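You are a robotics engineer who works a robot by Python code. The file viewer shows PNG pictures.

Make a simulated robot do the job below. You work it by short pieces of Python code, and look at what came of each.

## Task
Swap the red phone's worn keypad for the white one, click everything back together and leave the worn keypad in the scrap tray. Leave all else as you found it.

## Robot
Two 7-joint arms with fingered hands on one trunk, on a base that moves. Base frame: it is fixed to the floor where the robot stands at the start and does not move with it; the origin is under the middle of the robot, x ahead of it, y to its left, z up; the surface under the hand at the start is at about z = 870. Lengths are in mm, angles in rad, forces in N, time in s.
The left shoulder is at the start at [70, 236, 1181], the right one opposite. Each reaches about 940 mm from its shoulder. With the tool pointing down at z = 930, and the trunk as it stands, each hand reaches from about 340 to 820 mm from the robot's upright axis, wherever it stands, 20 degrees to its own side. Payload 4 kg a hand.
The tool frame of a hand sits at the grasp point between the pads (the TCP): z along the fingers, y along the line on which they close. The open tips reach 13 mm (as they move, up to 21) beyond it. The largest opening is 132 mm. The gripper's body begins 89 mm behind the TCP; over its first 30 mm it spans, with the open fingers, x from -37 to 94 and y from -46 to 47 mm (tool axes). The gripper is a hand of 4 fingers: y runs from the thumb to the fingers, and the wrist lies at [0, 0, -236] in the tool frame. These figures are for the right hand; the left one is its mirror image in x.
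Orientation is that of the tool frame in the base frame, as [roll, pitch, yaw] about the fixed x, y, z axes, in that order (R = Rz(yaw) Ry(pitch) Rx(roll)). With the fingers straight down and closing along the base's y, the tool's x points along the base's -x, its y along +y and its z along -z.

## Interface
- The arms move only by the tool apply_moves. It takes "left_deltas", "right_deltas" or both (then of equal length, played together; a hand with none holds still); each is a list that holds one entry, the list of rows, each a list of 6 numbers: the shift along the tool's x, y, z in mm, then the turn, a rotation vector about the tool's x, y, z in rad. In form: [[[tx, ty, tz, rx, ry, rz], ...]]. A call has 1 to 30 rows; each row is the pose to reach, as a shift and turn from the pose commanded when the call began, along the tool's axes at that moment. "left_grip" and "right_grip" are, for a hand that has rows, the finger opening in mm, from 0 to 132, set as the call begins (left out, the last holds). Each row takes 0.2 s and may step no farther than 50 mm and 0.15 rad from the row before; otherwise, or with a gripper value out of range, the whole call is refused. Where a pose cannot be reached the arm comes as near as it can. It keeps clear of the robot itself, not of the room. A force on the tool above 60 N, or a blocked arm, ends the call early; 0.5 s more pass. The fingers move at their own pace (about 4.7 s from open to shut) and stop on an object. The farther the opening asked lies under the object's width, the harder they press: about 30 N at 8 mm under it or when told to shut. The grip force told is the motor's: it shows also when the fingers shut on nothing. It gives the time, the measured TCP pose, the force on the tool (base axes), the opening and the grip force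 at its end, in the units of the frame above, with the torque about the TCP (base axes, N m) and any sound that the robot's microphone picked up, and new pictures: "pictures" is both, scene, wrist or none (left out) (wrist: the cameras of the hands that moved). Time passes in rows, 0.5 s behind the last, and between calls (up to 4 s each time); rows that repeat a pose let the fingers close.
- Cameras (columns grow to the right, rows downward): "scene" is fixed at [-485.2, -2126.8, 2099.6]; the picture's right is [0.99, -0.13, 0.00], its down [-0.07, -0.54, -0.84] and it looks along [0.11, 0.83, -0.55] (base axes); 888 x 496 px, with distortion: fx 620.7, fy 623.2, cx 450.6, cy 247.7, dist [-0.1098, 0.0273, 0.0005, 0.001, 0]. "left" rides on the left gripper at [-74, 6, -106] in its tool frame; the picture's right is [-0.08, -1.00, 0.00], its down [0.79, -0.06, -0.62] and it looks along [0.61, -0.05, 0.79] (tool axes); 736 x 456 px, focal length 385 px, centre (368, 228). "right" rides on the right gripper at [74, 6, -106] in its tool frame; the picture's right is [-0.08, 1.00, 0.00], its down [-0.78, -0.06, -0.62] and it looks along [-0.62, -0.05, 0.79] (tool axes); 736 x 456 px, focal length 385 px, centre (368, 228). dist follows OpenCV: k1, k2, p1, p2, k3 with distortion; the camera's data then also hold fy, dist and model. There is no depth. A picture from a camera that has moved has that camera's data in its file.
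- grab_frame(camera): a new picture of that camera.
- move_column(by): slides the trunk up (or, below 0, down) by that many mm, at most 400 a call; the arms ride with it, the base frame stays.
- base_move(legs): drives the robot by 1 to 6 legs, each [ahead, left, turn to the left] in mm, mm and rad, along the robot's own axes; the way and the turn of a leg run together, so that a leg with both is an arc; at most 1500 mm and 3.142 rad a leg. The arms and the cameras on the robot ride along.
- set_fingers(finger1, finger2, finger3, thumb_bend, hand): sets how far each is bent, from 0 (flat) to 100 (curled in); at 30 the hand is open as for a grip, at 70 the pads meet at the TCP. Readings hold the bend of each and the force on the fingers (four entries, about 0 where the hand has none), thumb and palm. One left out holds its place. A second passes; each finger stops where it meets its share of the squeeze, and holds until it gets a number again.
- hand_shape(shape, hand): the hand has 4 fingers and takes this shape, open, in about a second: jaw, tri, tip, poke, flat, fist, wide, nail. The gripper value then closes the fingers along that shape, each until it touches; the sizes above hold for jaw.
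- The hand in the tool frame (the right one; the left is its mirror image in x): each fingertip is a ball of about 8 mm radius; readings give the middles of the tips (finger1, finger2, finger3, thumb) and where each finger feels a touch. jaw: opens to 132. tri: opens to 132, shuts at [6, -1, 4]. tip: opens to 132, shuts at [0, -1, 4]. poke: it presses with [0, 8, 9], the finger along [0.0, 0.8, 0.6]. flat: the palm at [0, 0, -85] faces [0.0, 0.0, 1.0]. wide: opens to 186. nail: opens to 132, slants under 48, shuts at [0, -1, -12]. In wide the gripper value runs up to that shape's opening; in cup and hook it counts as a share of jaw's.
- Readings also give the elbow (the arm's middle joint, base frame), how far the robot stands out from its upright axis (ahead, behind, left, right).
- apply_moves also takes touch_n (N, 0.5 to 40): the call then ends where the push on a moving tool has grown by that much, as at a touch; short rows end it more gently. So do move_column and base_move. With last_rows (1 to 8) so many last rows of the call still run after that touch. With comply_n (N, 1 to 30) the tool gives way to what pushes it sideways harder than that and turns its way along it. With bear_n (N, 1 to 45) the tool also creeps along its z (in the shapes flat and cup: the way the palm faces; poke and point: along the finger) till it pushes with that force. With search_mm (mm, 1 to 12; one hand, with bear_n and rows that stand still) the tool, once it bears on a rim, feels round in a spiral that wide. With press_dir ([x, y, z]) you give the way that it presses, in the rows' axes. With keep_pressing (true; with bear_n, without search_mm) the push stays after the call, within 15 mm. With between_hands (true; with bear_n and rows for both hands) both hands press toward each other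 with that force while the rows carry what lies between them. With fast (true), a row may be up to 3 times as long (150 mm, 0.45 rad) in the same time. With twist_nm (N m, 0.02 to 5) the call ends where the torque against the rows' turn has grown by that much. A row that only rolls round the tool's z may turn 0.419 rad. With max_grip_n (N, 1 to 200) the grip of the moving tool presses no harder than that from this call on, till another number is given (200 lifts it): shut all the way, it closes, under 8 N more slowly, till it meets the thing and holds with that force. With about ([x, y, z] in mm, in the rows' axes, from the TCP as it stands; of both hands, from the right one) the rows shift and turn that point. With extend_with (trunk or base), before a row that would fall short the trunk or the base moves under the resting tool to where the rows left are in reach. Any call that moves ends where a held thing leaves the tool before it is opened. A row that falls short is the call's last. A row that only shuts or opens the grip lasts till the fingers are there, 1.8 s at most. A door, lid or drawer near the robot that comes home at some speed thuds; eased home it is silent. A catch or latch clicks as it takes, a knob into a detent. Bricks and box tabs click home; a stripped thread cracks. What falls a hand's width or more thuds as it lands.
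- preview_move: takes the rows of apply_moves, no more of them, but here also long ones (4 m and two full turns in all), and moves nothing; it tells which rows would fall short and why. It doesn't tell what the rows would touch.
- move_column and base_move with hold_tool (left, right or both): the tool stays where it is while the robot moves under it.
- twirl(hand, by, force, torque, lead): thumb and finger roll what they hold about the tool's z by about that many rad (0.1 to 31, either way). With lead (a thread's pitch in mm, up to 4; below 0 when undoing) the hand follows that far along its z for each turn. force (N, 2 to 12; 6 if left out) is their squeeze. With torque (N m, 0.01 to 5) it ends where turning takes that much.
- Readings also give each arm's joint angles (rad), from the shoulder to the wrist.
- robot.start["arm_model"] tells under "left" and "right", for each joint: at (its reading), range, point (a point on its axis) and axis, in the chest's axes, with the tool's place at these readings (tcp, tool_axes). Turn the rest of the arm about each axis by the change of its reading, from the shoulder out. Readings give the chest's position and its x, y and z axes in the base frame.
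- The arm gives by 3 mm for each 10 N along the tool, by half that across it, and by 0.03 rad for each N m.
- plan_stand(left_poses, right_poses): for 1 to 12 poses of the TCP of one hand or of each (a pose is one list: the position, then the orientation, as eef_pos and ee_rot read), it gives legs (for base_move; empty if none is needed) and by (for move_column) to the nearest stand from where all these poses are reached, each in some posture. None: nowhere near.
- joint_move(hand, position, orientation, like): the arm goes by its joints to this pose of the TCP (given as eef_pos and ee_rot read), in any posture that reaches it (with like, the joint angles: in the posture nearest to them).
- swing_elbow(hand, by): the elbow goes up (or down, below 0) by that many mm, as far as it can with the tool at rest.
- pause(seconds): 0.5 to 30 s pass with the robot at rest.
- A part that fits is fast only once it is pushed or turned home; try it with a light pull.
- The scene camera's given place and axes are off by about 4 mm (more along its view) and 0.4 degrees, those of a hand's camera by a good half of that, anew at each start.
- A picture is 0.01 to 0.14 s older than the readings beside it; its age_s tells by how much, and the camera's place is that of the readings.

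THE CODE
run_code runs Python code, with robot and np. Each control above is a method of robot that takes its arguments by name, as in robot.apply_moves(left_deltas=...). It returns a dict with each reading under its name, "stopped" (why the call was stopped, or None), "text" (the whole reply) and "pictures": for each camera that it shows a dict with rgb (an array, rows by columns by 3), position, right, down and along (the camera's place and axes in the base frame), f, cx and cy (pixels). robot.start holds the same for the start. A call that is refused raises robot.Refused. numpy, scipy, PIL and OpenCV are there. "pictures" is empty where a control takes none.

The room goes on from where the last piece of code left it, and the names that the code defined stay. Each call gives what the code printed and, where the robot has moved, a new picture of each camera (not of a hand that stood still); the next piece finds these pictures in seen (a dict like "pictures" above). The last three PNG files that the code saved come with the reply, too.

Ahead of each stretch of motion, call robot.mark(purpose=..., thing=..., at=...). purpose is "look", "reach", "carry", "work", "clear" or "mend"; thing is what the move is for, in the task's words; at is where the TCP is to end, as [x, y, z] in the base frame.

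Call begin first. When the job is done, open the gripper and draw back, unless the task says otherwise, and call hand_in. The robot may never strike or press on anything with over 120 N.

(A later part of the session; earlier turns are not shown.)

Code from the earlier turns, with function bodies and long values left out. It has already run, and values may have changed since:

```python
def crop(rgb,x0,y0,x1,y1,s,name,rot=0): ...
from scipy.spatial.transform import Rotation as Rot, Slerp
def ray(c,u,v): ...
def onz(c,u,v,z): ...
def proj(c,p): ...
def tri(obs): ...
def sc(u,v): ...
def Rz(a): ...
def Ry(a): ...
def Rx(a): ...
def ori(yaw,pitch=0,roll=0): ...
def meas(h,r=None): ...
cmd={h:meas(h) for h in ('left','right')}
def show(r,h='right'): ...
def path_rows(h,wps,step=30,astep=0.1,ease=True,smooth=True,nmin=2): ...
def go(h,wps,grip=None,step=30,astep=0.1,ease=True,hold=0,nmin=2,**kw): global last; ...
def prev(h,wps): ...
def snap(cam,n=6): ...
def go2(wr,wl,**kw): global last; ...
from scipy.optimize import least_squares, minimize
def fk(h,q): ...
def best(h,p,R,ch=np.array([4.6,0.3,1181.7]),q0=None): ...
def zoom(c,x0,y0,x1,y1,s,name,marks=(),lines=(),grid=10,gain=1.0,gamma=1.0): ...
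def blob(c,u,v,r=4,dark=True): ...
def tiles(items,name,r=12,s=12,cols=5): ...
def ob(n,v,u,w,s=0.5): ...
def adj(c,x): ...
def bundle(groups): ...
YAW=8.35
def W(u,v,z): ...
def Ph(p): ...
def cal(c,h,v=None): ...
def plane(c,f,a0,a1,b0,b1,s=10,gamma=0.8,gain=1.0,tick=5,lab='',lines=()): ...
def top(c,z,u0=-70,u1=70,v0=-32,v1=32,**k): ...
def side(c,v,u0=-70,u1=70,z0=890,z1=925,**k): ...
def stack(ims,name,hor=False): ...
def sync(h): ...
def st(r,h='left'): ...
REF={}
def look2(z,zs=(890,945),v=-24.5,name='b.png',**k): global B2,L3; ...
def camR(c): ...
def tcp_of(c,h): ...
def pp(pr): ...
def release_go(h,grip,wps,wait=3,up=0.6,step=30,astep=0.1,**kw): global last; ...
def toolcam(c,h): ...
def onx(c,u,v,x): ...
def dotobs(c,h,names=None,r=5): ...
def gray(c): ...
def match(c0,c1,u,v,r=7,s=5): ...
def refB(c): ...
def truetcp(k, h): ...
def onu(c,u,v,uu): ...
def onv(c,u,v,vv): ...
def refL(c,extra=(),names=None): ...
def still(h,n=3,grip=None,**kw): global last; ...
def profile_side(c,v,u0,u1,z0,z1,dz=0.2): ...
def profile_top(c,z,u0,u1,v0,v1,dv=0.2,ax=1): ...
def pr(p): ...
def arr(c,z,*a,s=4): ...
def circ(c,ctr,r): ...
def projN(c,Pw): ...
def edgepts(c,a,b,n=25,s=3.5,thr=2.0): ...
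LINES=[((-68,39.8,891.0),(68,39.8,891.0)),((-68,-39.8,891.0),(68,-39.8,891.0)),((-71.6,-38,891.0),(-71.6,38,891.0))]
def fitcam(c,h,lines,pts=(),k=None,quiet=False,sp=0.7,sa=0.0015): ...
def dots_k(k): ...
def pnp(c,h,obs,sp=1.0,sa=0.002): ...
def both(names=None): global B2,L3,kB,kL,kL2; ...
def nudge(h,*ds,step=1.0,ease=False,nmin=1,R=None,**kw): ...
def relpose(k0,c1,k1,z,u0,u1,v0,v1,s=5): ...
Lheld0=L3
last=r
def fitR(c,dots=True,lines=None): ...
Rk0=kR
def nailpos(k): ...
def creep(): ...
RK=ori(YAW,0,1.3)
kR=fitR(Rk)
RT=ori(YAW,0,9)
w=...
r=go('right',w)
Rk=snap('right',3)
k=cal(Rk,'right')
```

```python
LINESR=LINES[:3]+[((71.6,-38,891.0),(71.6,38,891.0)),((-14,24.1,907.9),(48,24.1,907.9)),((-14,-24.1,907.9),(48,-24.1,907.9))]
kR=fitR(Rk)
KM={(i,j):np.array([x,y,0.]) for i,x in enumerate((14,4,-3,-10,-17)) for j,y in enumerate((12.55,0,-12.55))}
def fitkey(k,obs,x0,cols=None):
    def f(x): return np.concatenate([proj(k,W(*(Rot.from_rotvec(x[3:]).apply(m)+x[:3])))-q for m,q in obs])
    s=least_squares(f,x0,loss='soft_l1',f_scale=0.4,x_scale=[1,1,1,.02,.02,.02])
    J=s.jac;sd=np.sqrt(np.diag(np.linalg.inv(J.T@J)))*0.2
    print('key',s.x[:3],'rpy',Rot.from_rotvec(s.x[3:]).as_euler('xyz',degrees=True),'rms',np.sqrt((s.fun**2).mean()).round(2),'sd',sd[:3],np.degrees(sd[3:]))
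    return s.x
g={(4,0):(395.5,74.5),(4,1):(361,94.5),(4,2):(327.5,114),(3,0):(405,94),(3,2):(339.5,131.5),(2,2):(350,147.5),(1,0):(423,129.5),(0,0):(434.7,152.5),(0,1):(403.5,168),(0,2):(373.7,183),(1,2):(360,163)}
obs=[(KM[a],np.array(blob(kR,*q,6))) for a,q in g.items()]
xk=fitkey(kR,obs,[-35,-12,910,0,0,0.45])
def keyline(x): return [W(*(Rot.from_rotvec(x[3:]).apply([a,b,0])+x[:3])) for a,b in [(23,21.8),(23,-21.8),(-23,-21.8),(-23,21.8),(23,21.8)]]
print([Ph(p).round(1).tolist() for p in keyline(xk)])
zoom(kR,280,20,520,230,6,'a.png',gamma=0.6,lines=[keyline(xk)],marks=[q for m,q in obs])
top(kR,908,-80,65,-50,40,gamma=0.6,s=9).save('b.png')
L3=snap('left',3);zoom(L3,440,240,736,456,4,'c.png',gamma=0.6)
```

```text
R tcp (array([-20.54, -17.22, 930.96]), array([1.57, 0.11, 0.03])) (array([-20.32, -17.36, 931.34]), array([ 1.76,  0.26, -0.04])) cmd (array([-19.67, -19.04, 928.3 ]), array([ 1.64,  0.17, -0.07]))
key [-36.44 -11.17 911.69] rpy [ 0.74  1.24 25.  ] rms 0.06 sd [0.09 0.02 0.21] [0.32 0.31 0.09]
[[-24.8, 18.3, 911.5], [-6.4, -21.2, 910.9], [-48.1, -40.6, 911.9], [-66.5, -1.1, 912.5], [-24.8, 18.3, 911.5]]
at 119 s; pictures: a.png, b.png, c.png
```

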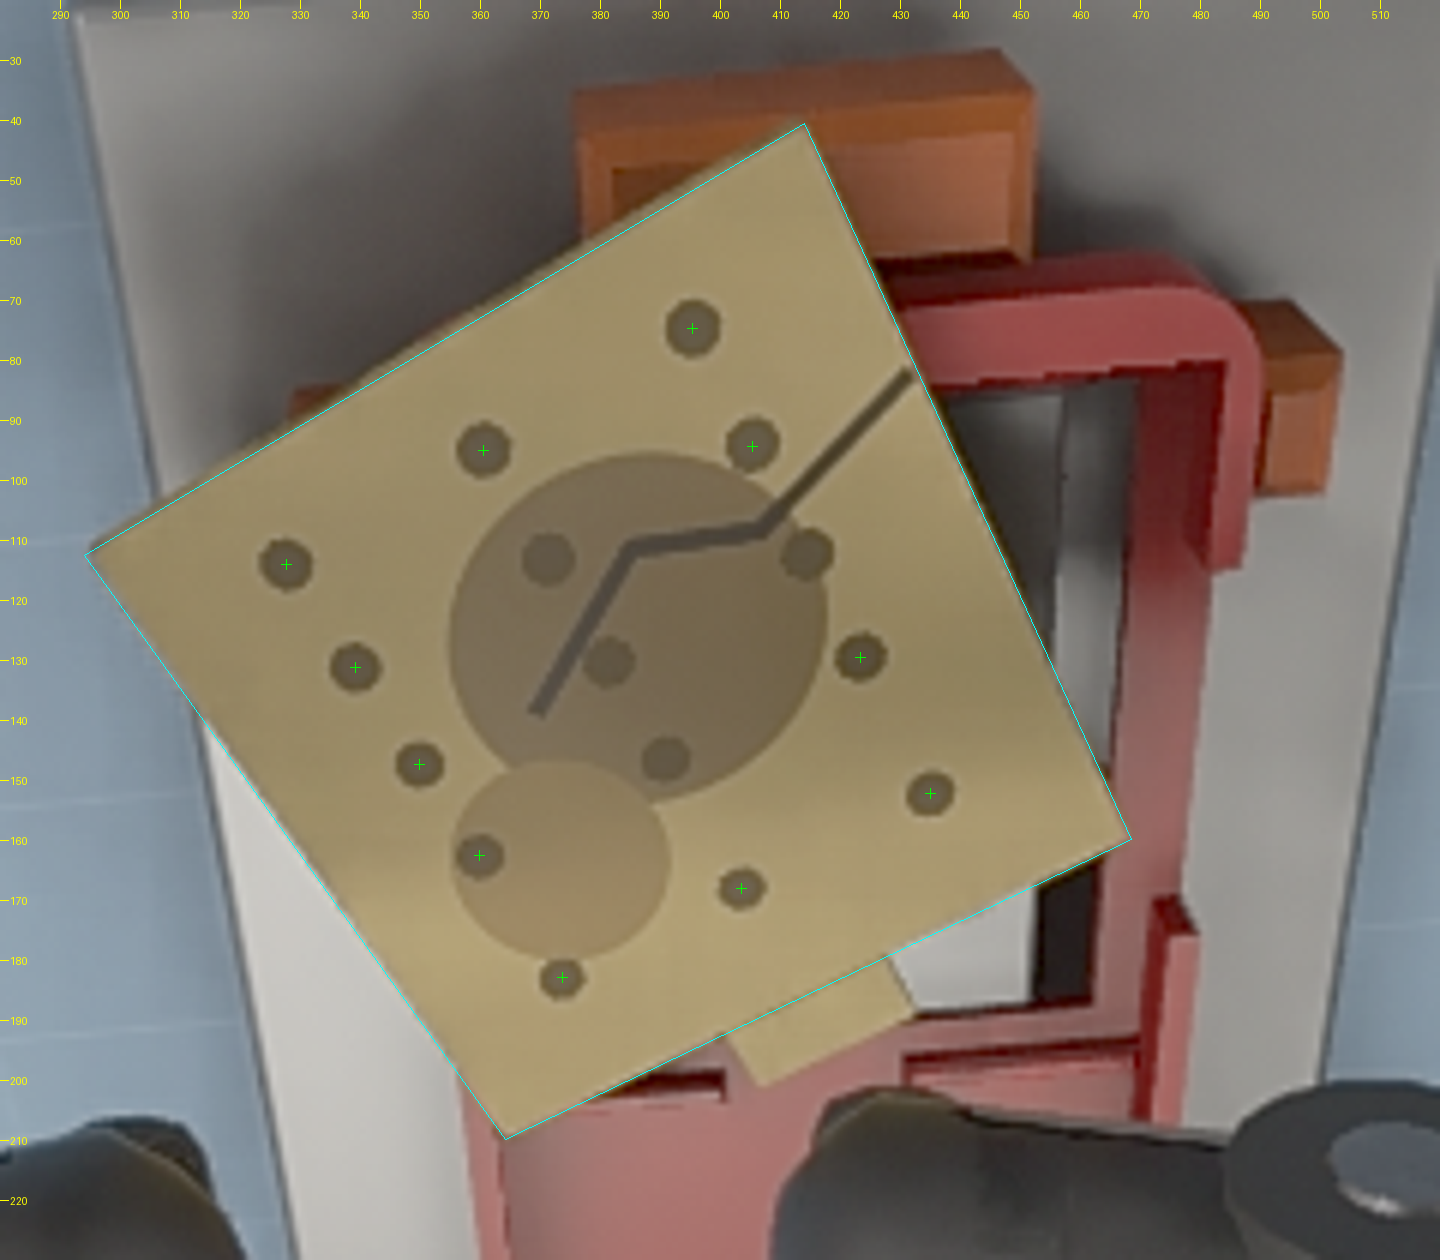

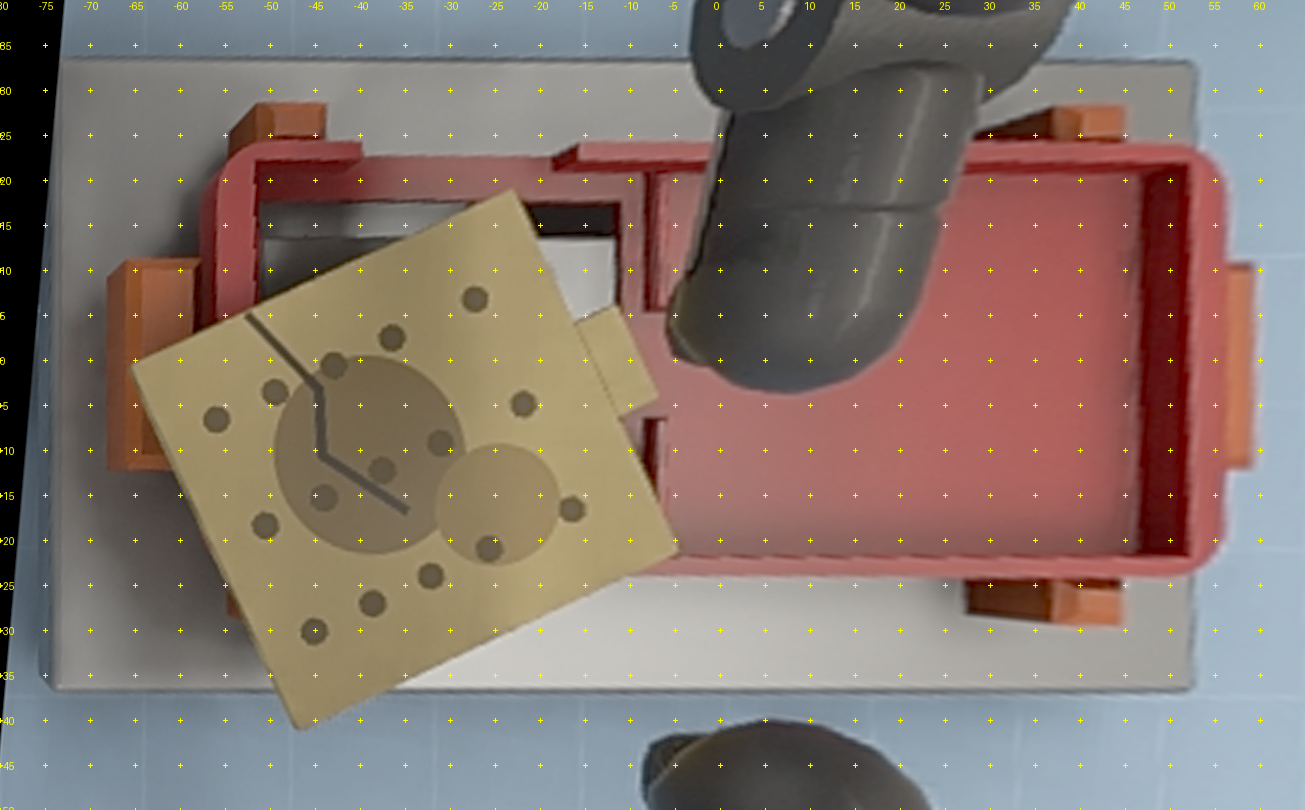

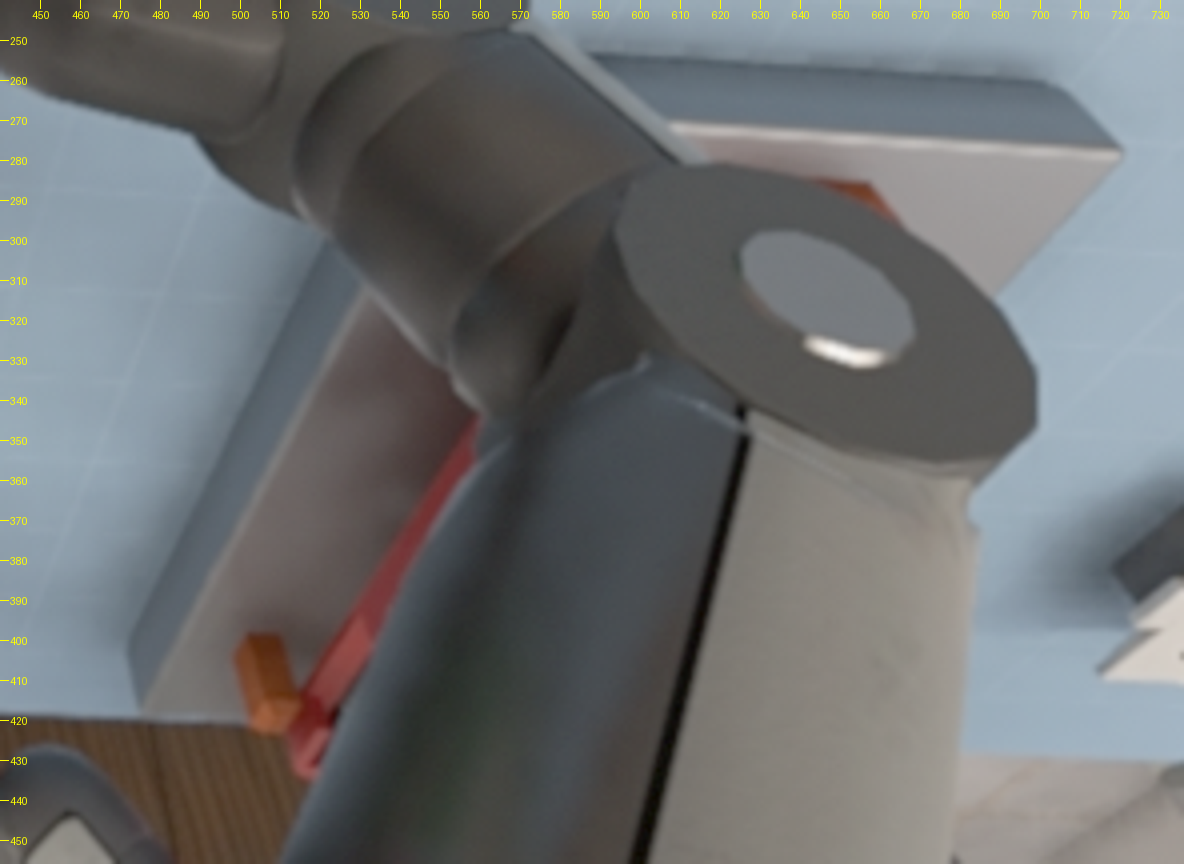

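```python
cmd['right']=(W(-20.4,-17.3,931.1),ori(YAW,0,1.5))
RK=ori(YAW+25,0,1.3)
robot.mark(purpose='mend',thing="worn keypad",at=W(-35,-9.4,905).tolist())
r=go('right',[(W(-35,-9.4,920),RK,8),(W(-35,-9.4,907.3),RK,3.5)],grip=44,touch_n=3); st(r,'right')
Rk=snap('right',3);kR=fitR(Rk);nailpos(kR)
def trackkey(k,x,keys=None,r=6):
    obs=[]
    for a in keys or KM:
        q=proj(k,W(*(Rot.from_rotvec(x[3:]).apply(KM[a])+x[:3])))
        obs.append((KM[a],np.array(blob(k,*q,r))))
    return fitkey(k,obs,x)
xk=trackkey(kR,xk,list(g))
zoom(kR,250,110,510,300,5,'a.png',gamma=0.6,lines=[keyline(xk)])
```

```text
t 121.0 stop: None | tcp(ph) [-33.43 -11.57 905.5 ] rot [ 1.24  0.45 24.86] | F [0.11 0.08 0.3 ] T [0.01 0.01 0.02] | w 41.8 g 0.1 ff [0.1, 0.0, 0.0, 0.0, 0.0, 0.0]
   tips [[-97.2, 71.2, 919.8], [-46.5, 15.2, 917.2], [-55.6, 91.7, 919.8], [-20.0, -41.0, 916.6]] [1.0, 60.0, 0.0, 42.0]
   + left_touch [None, [1.1, 21.0, -3.5], None, [-1.1, -21.9, -4.0]]
R tcp (array([-35.34,  -9.15, 907.43]), array([ 1.18,  0.4 , 25.04])) (array([-36.26,  -8.97, 907.3 ]), array([ 1.04,  0.31, 25.04])) cmd (array([-35. ,  -9.4, 907.3]), array([ 1.28,  0.28, 25.  ]))
nails [-40.26  22.03 891.72] [-40.76 -35.92 927.26] 0.89677805 0.94103587
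key [-37.36 -10.83 910.68] rpy [-0.05  1.2  24.99] rms 0.1 sd [0.11 0.04 0.17] [0.22 0.21 0.09]
at 121 s; pictures: scene, right, a.png
```

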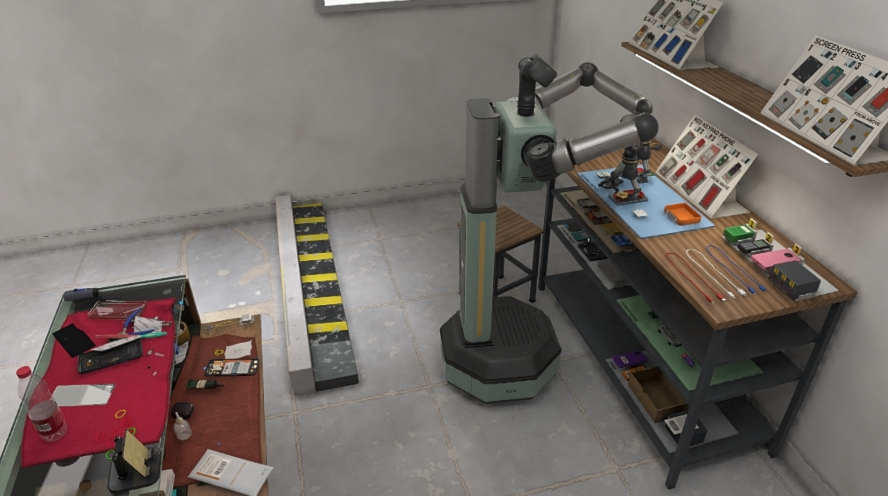

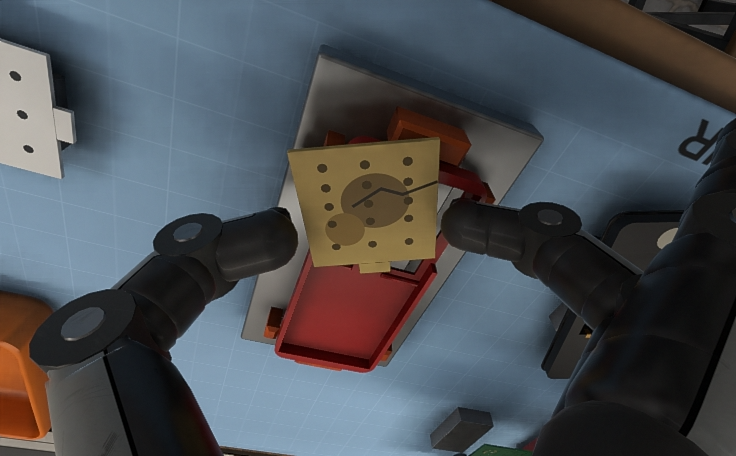

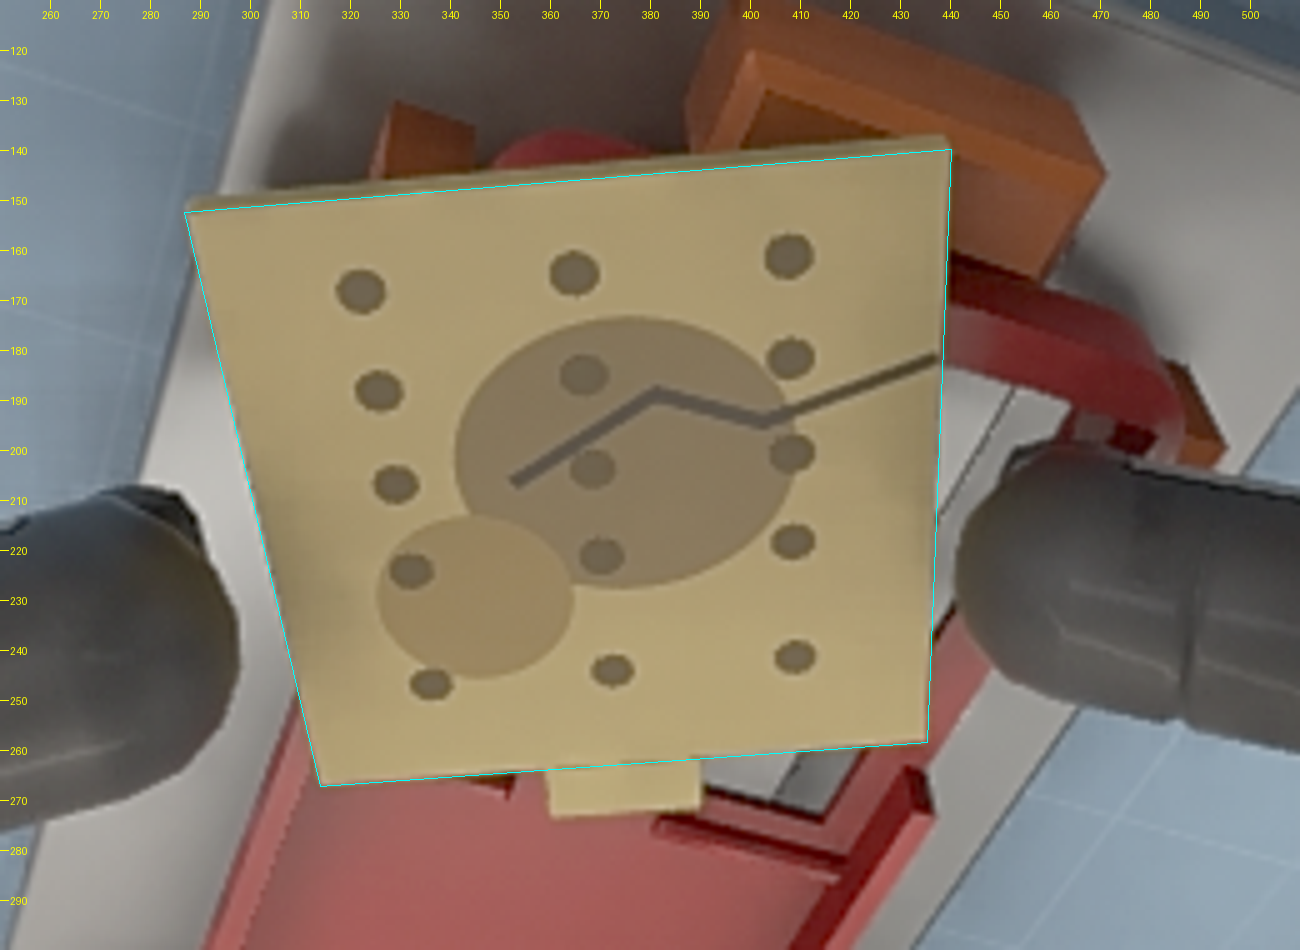

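```python
def inhand(k,x,h='right'):
    p,R=truetcp(k,h)
    Rk_=Rot.from_rotvec(x[3:])
    f=lambda m:(R.T@(W(*(Rk_.apply(m)+x[:3]))-p)).round(2)
    print('  in tool: centre',f([0,0,0]),'finger edge',f([0,21.8,0]),'thumb edge',f([0,-21.8,0]))
inhand(kR,xk)
k=pnp(REF['key']['raw'],'right',dotobs(REF['key']['raw'],'right',r=5.5))
x=trackkey(k,np.array([-29.3,0,904.5,0,0,0]),list(g));inhand(k,x)
x=trackkey(Rk0,np.array([-29.3,0,904.5,0,0,0]),list(g))
zoom(k,280,170,470,270,8,'a.png',gamma=0.5,gain=1.5)
```

```text
in tool: centre [ 1.8  -1.16 -3.4 ] finger edge [ 1.78 20.64 -2.97] thumb edge [  1.82 -22.96  -3.82]
key [-29.3    0.06 905.04] rpy [ 0.8  -0.03 -0.  ] rms 0.08 sd [0.12 0.02 0.17] [0.22 0.21 0.09]
  in tool: centre [-0.34 -0.93 -3.44] finger edge [-0.39 20.87 -3.18] thumb edge [ -0.29 -22.73  -3.7 ]
key [-29.13  -0.49 904.25] rpy [0.09 0.   0.18] rms 0.08 sd [0.14 0.03 0.25] [0.31 0.29 0.11]
at 121 s; pictures: a.png
```

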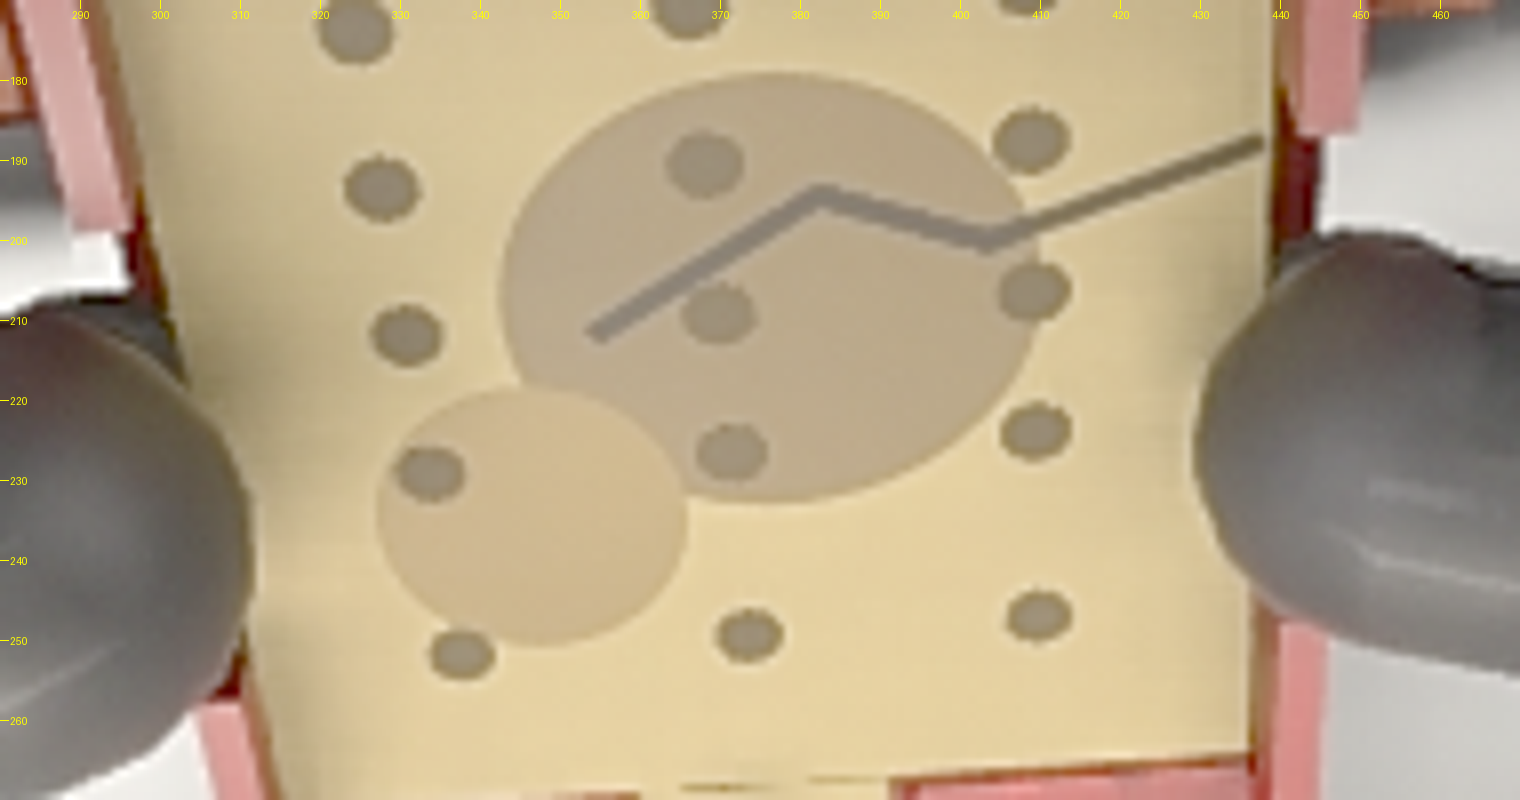

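```python
r=nudge('right',(0.3,0.1,-2.1),step=1.1,touch_n=2); st(r,'right')
r=still('right',5,grip=26,max_grip_n=5); st(r,'right')
Rk=snap('right',3);kR=fitR(Rk)
xk=trackkey(kR,xk,list(g));inhand(kR,xk)
zoom(kR,250,110,510,300,5,'a.png',gamma=0.6,lines=[keyline(xk)])
```

```text
t 121.7 stop: None | tcp(ph) [-33.5  -11.35 903.4 ] rot [ 1.24  0.45 24.86] | F [-0.47  0.27  0.3 ] T [ 0.02 -0.01 -0.01] | w 41.8 g 0.1 ff [0.0, 0.1, 0.0, 0.0, 0.1, 0.0]
   tips [[-97.3, 71.4, 917.7], [-46.5, 15.4, 915.1], [-55.7, 91.9, 917.7], [-20.1, -40.8, 914.5]] [1.0, 60.0, 0.0, 42.0]
   + left_touch [None, [1.0, 21.5, -2.8], None, [-1.0, -22.3, -2.8]]
t 123.5 stop: None | tcp(ph) [-35.08 -10.42 905.2 ] rot [ 1.24  0.45 24.86] | F [-0.05  1.02  4.3 ] T [-0.    0.04  0.02] | w 37.1 g 4.4 ff [0.0, 4.5, 0.1, 0.0, 4.7, 0.0]
   tips [[-91.7, 56.5, 906.3], [-46.0, 14.1, 917.1], [-49.0, 75.3, 906.0], [-23.9, -34.9, 917.4]] [21.0, 63.0, 20.0, 46.0]
   + left_mean force [0.11, 0.0, -0.23]
   + left_touch [None, [1.6, 20.5, -3.1], None, [-1.3, -21.9, -3.0]]
   + right_mean force [0.1, 0.02, 1.61]
   + right_touch [None, [0.5, 22.0, -4.4], None, [-0.9, -20.7, -6.5]]
R tcp (array([-35.71,  -8.66, 906.08]), array([ 1.16,  0.4 , 25.08])) (array([-35.78,  -8.9 , 905.68]), array([ 1.14,  0.4 , 25.09])) cmd (array([-34.7,  -9.3, 905.2]), array([ 1.28,  0.28, 25.  ]))
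key [-37.07 -10.62 910.58] rpy [-0.25  3.46 25.08] rms 0.11 sd [0.1  0.04 0.16] [0.2  0.2  0.09]
  in tool: centre [ 1.9  -0.91 -4.91] finger edge [ 1.9  20.88 -4.37] thumb edge [  1.9  -22.7   -5.46]
at 124 s; pictures: scene, right, a.png
```

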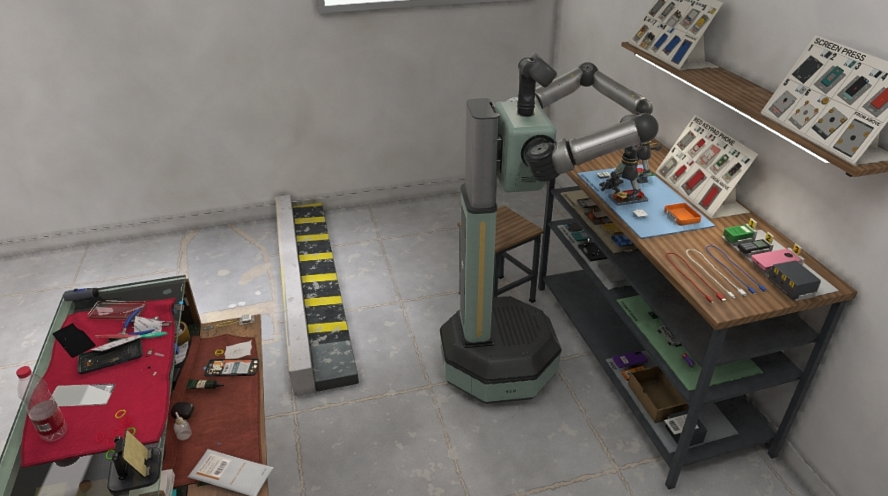

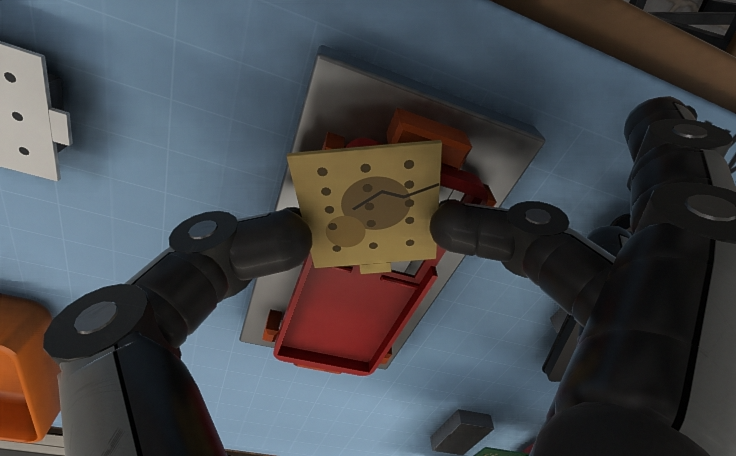

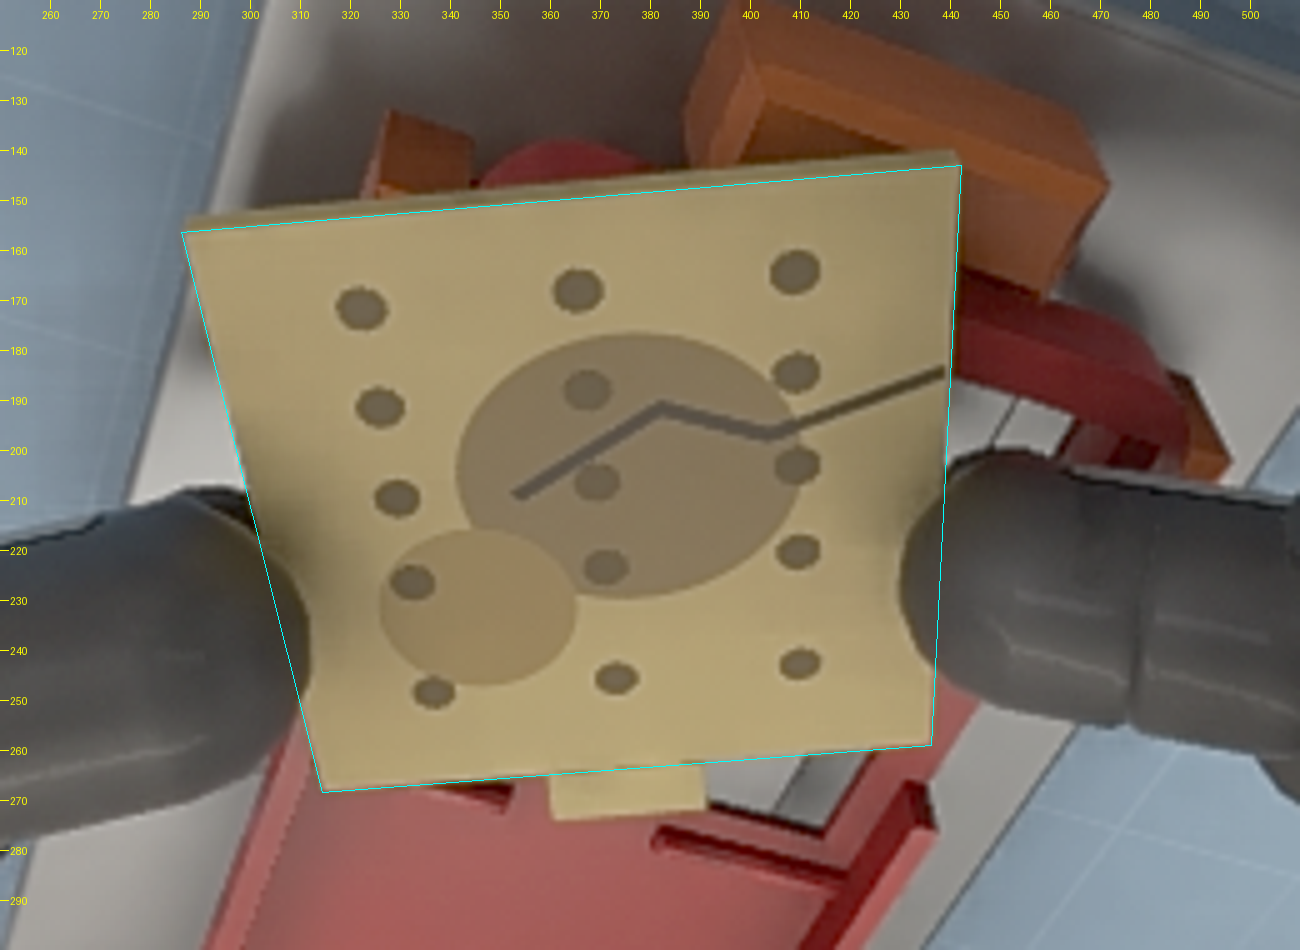

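```python
r=nudge('right',(0,0,8),step=1.6); st(r,'right')
Rk=snap('right',3);kR=fitR(Rk)
xk[2]+=7
xk=trackkey(kR,xk,list(g));inhand(kR,xk)
zoom(kR,250,110,510,300,5,'a.png',gamma=0.6,lines=[keyline(xk)])
```

```text
t 124.8 stop: None | tcp(ph) [-35.47 -10.26 911.6 ] rot [ 1.24  0.45 24.86] | F [ 0.48 -0.17  0.4 ] T [-0.02  0.01  0.  ] | w 36.3 g 5.0 ff [0.0, 3.3, 0.1, 0.0, 5.2, 0.0]
   tips [[-91.3, 53.9, 911.8], [-45.9, 13.2, 923.1], [-49.9, 74.5, 912.7], [-24.3, -34.7, 923.8]] [22.0, 63.0, 21.0, 47.0]
   + left_touch [None, [0.6, 20.6, -2.9], None, [-1.2, -21.7, -3.2]]
   + right_touch [None, [0.4, 21.8, -3.5], None, [-2.0, -20.4, -4.9]]
R tcp (array([-35.64,  -9.04, 912.49]), array([ 1.22,  0.36, 24.97])) (array([-37.15,  -9.19, 913.65]), array([ 1.13,  0.49, 25.14])) cmd (array([-34.7,  -9.3, 913.2]), array([ 1.28,  0.28, 25.  ]))
key [-38.41 -11.17 917.89] rpy [-0.4   0.44 25.2 ] rms 0.09 sd [0.1  0.04 0.16] [0.22 0.22 0.09]
  in tool: centre [ 1.99 -1.17 -4.26] finger edge [ 2.01 20.62 -3.65] thumb edge [  1.97 -22.96  -4.86]
at 125 s; pictures: scene, right, a.png
```

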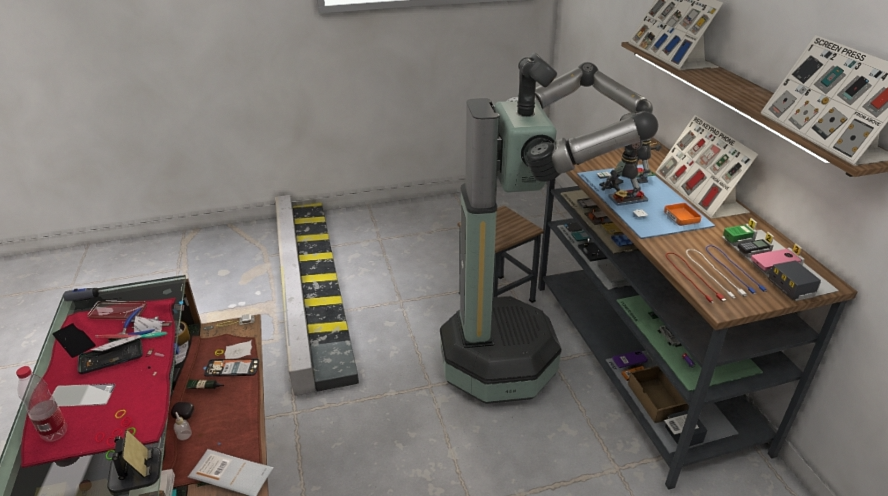

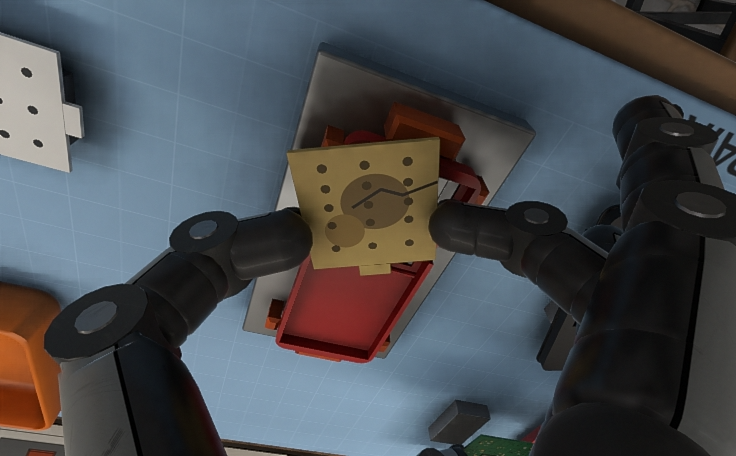

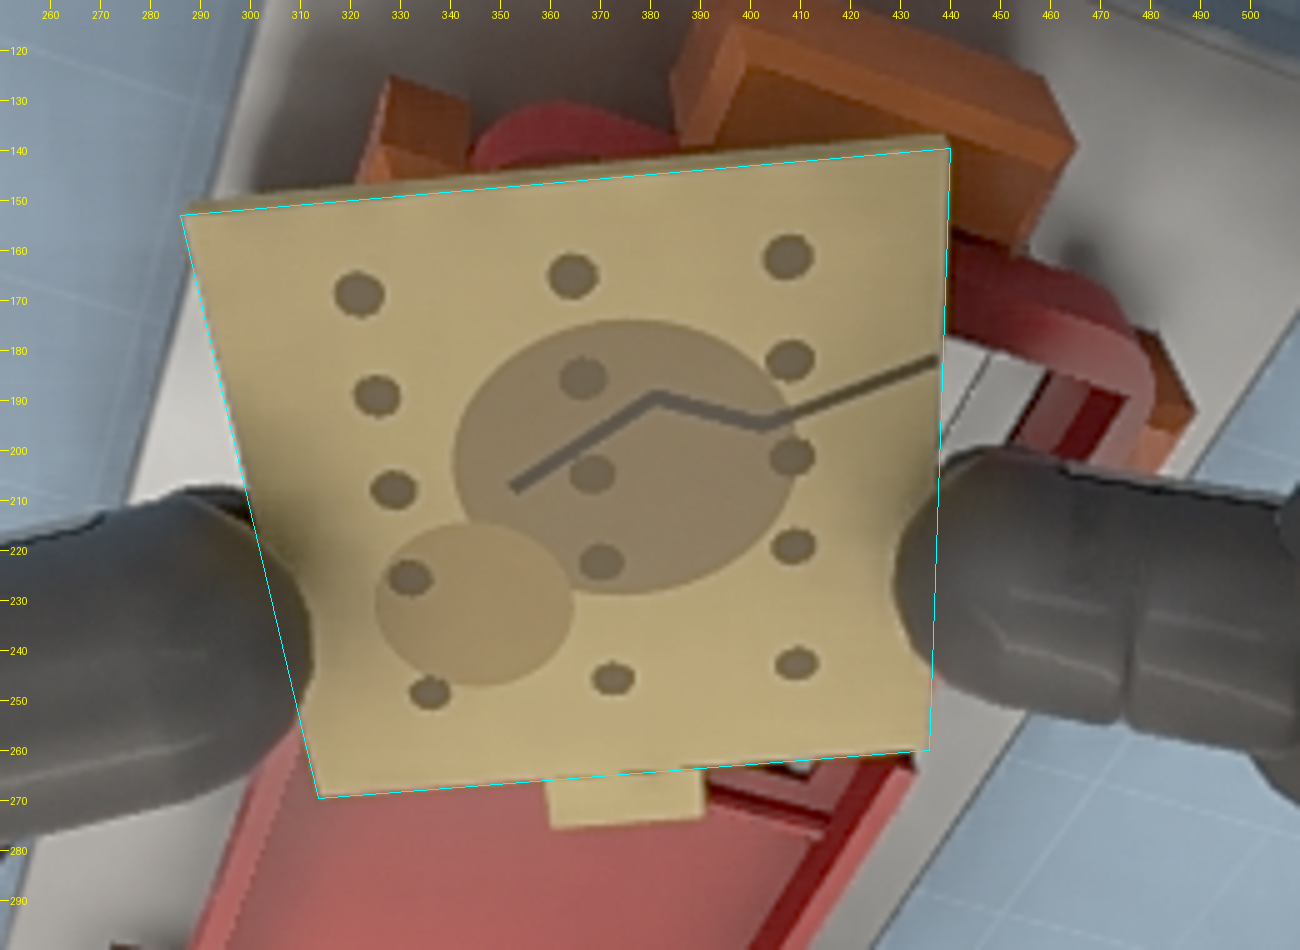

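```python
RT=ori(YAW,0,9)
w=[(W(-30,-14,927),RK,6),(W(60,-105,930),ori(YAW+10,0,5),16),(W(122,-174,926),RT,16),(W(134,-183,914),RT,10),(W(134,-183,904),RT,7)]
robot.mark(purpose='carry',thing="worn keypad",at=W(134,-183,886).tolist())
r=go('right',w); st(r,'right')
Rk=snap('right',3)
k=cal(Rk,'right')
stack([top(k,904,70,220,-260,-100,s=5,tick=10),top(k,880,70,220,-260,-100,s=5,tick=10)],'a.png',True)
```

```text
t 130.2 stop: None | tcp(ph) [ 135.89 -185.6   902.3 ] rot [ 9.09 -0.06 -0.  ] | F [-0.03 -0.2  -0.1 ] T [0.02 0.01 0.  ] | w 36.3 g 4.9 ff [0.0, 3.2, 0.0, 0.1, 5.5, 0.0]
   tips [[112.2, -104.7, 913.5], [136.3, -161.7, 917.2], [158.4, -103.5, 914.7], [135.7, -213.9, 910.7]] [22.0, 63.0, 21.0, 47.0]
   + left_touch [None, [1.0, 20.8, -3.0], None, [-1.2, -21.6, -3.3]]
   + right_touch [None, [-1.3, 22.0, -3.3], None, [-1.7, -21.0, -4.7]]
at 130 s; pictures: scene, right, a.png
```

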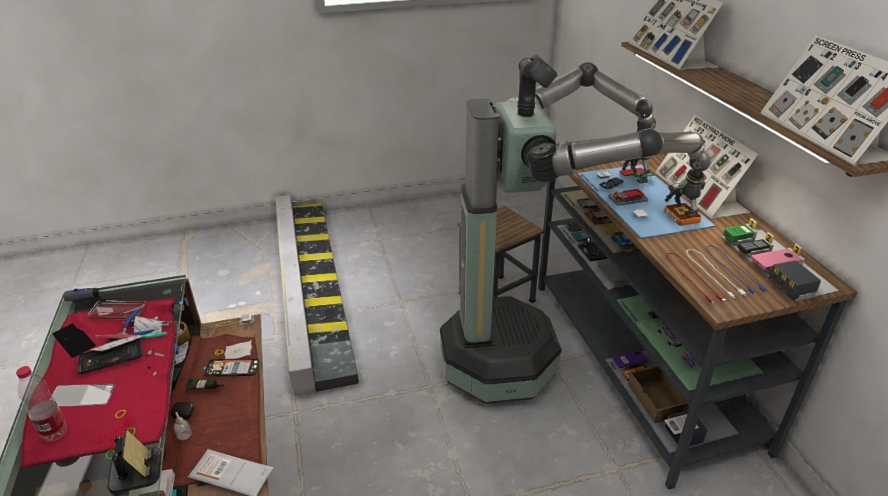

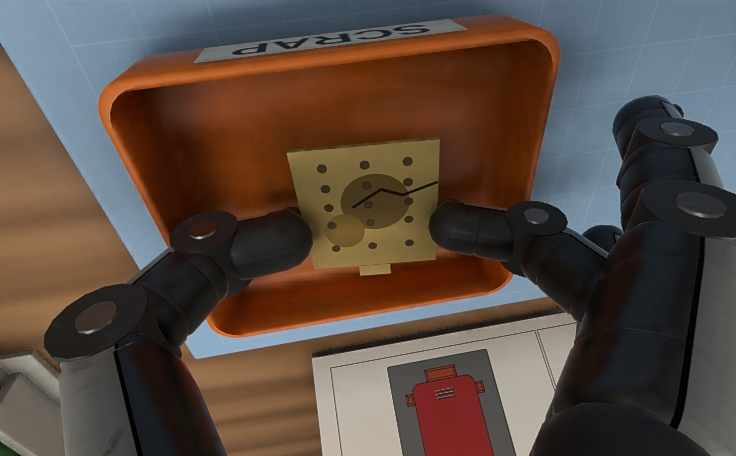

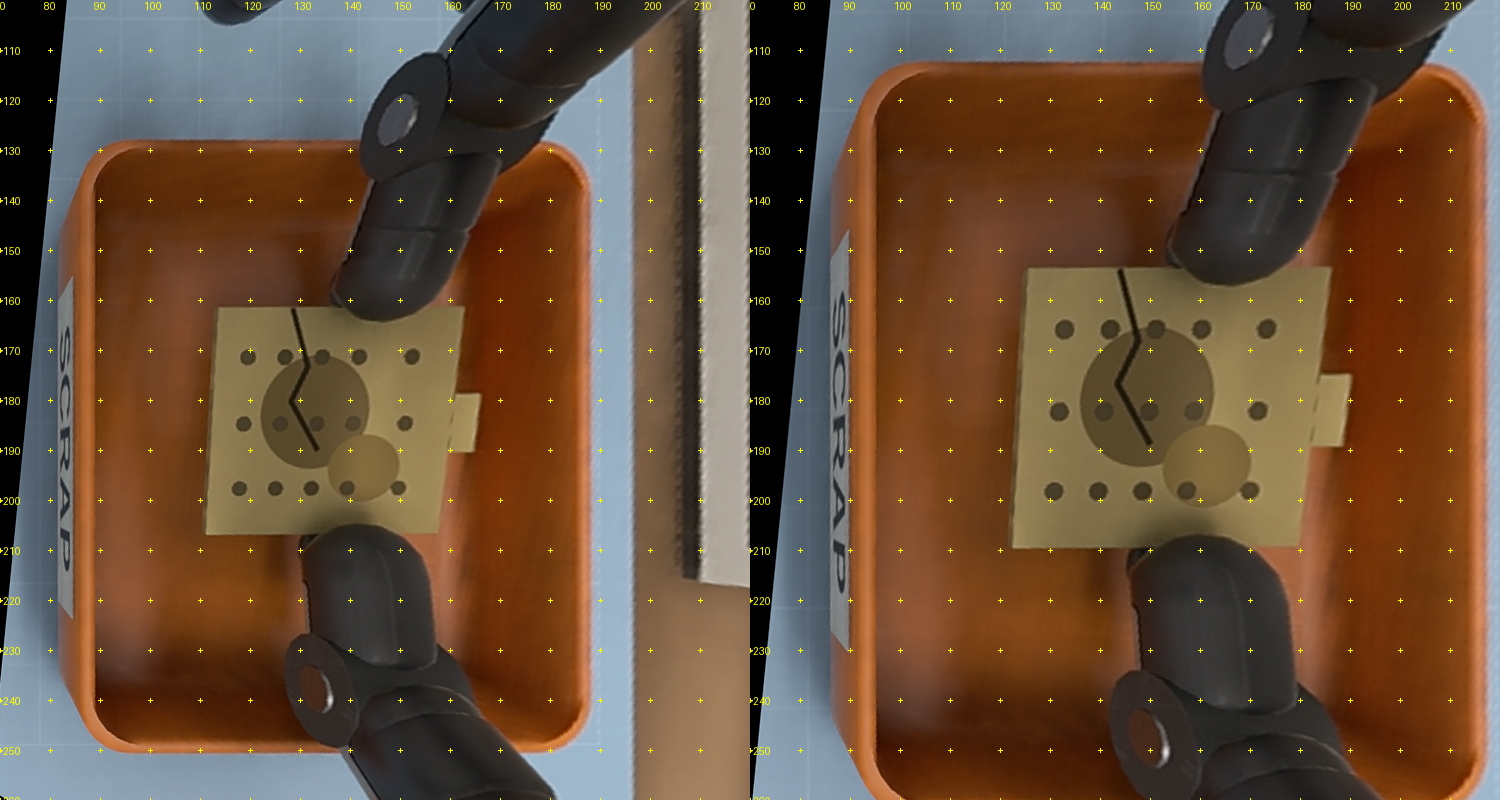

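```python
r=nudge('right',(0,-1,-17),step=3,touch_n=2); st(r,'right')
if r['stopped']: cmd['right']=(meas('right')[0]+[0,1.8,1.8],RT)
p=Ph(cmd['right'][0])
robot.mark(purpose='clear',thing="worn keypad",at=W(120,-182,935).tolist())
r=release_go('right',43,[(W(p[0],p[1],920),RT,12),(W(120,-182,935),ori(YAW+5,0,6),15)],wait=3,up=0); st(r,'right')
Rtray=snap('right',2)
RW=ori(YAW+90,0,0.8)
robot.mark(purpose='reach',thing="white keypad",at=W(-23.5,-135,898).tolist())
w=[(W(0,-140,925),ori(YAW+75,0,2)),(W(-23.5,-135,910),RW,12),(W(-23.5,-135,898),RW,8)]
print(prev('right',w))
r=go('right',w,astep=0.11); st(r,'right')
Rk=snap('right',3)
kR=pnp(Rk,'right',dotobs(Rk,'right',r=7))
print(pp(truetcp(kR,'right')))
xw=trackkey(kR,np.array([-22.5,-136,892.2,0,0,np.pi/2]));inhand(kR,xw)
crop(Rtray['rgb'],0,0,736,456,1.5,'a.png')
```

```text
t 131.6 stop: stopped in row 4 (right hand): the force on the tool changed by as much as was asked; the commanded pose now lies on the row's line, as far along as the tool got | tcp(ph) [ 135.15 -187.21  895.4 ] rot [ 8.97 -0.06 -0.  ] | F [0.23 0.17 0.2 ] T [-0.01  0.   -0.01] | w 36.3 g 5.0 ff [0.0, 3.3, 0.0, 0.0, 5.9, 0.1]
   tips [[111.4, -106.2, 906.4], [135.5, -163.3, 910.2], [157.6, -105.1, 907.7], [134.9, -215.5, 903.9]] [22.0, 63.0, 21.0, 47.0]
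   + left_touch [None, [1.2, 21.1, -3.9], None, [-0.3, -22.0, -2.9]]
   + right_touch [None, [-0.7, 22.2, -2.7], None, [0.3, -21.2, -5.8]]
   + stopped in row 4 (right hand) the force on the tool changed by as much as was asked; the commanded pose now lies on the row's line, as far along as the tool got
t 135.2 stop: None | tcp(ph) [ 118.69 -181.56  932.9 ] rot [6.44 0.5  4.79] | F [0.03 0.2  0.8 ] T [-0.07  0.02  0.01] | w 41.6 g 0.1 ff [0.0, 0.1, 0.0, 0.0, 0.0, 0.1]
   tips [[87.7, -84.1, 956.0], [116.3, -154.1, 946.4], [133.7, -80.1, 956.3], [121.7, -215.0, 941.1]] [2.0, 61.0, 2.0, 42.0]
   + left_touch [None, [0.8, 21.2, -2.8], None, [-1.6, -22.8, -2.3]]
every row is in reach
right fingertips at the last pose, as now bent (base frame): [[410.0, -175.0, 910.0], [479.0, -142.0, 908.0], [404.0, -130.0, 910.0], [540.0, -133.0, 908.0]]
t 139.3 stop: None | tcp(ph) [ -25.17 -134.98  898.5 ] rot [ 0.79  0.61 89.77] | F [-0.42 -0.14  0.  ] T [ 0.02  0.02 -0.02] | w 41.6 g 0.0 ff [0.0, 0.0, 0.0, 0.0, 0.0, 0.0]
   tips [[-126.8, -157.4, 911.7], [-53.9, -135.0, 909.2], [-126.7, -111.2, 912.2], [7.4, -134.9, 909.9]] [2.0, 61.0, 2.0, 42.0]
   + left_touch [None, [1.7, 21.7, -2.7], None, [0.2, -22.1, -3.2]]
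(array([ -26.69, -134.62,  898.48]), array([ 0.71,  0.69, 89.91]))
key [ -22.54 -136.11  892.35] rpy [-0.07 -0.03 89.95] rms 0.04 sd [0.02 0.11 0.18] [0.25 0.26 0.09]
  in tool: centre [ 1.49 -4.25  6.06] finger edge [ 1.5  17.55  6.42] thumb edge [  1.47 -26.05   5.69]
at 139 s; pictures: scene, right, a.png
```

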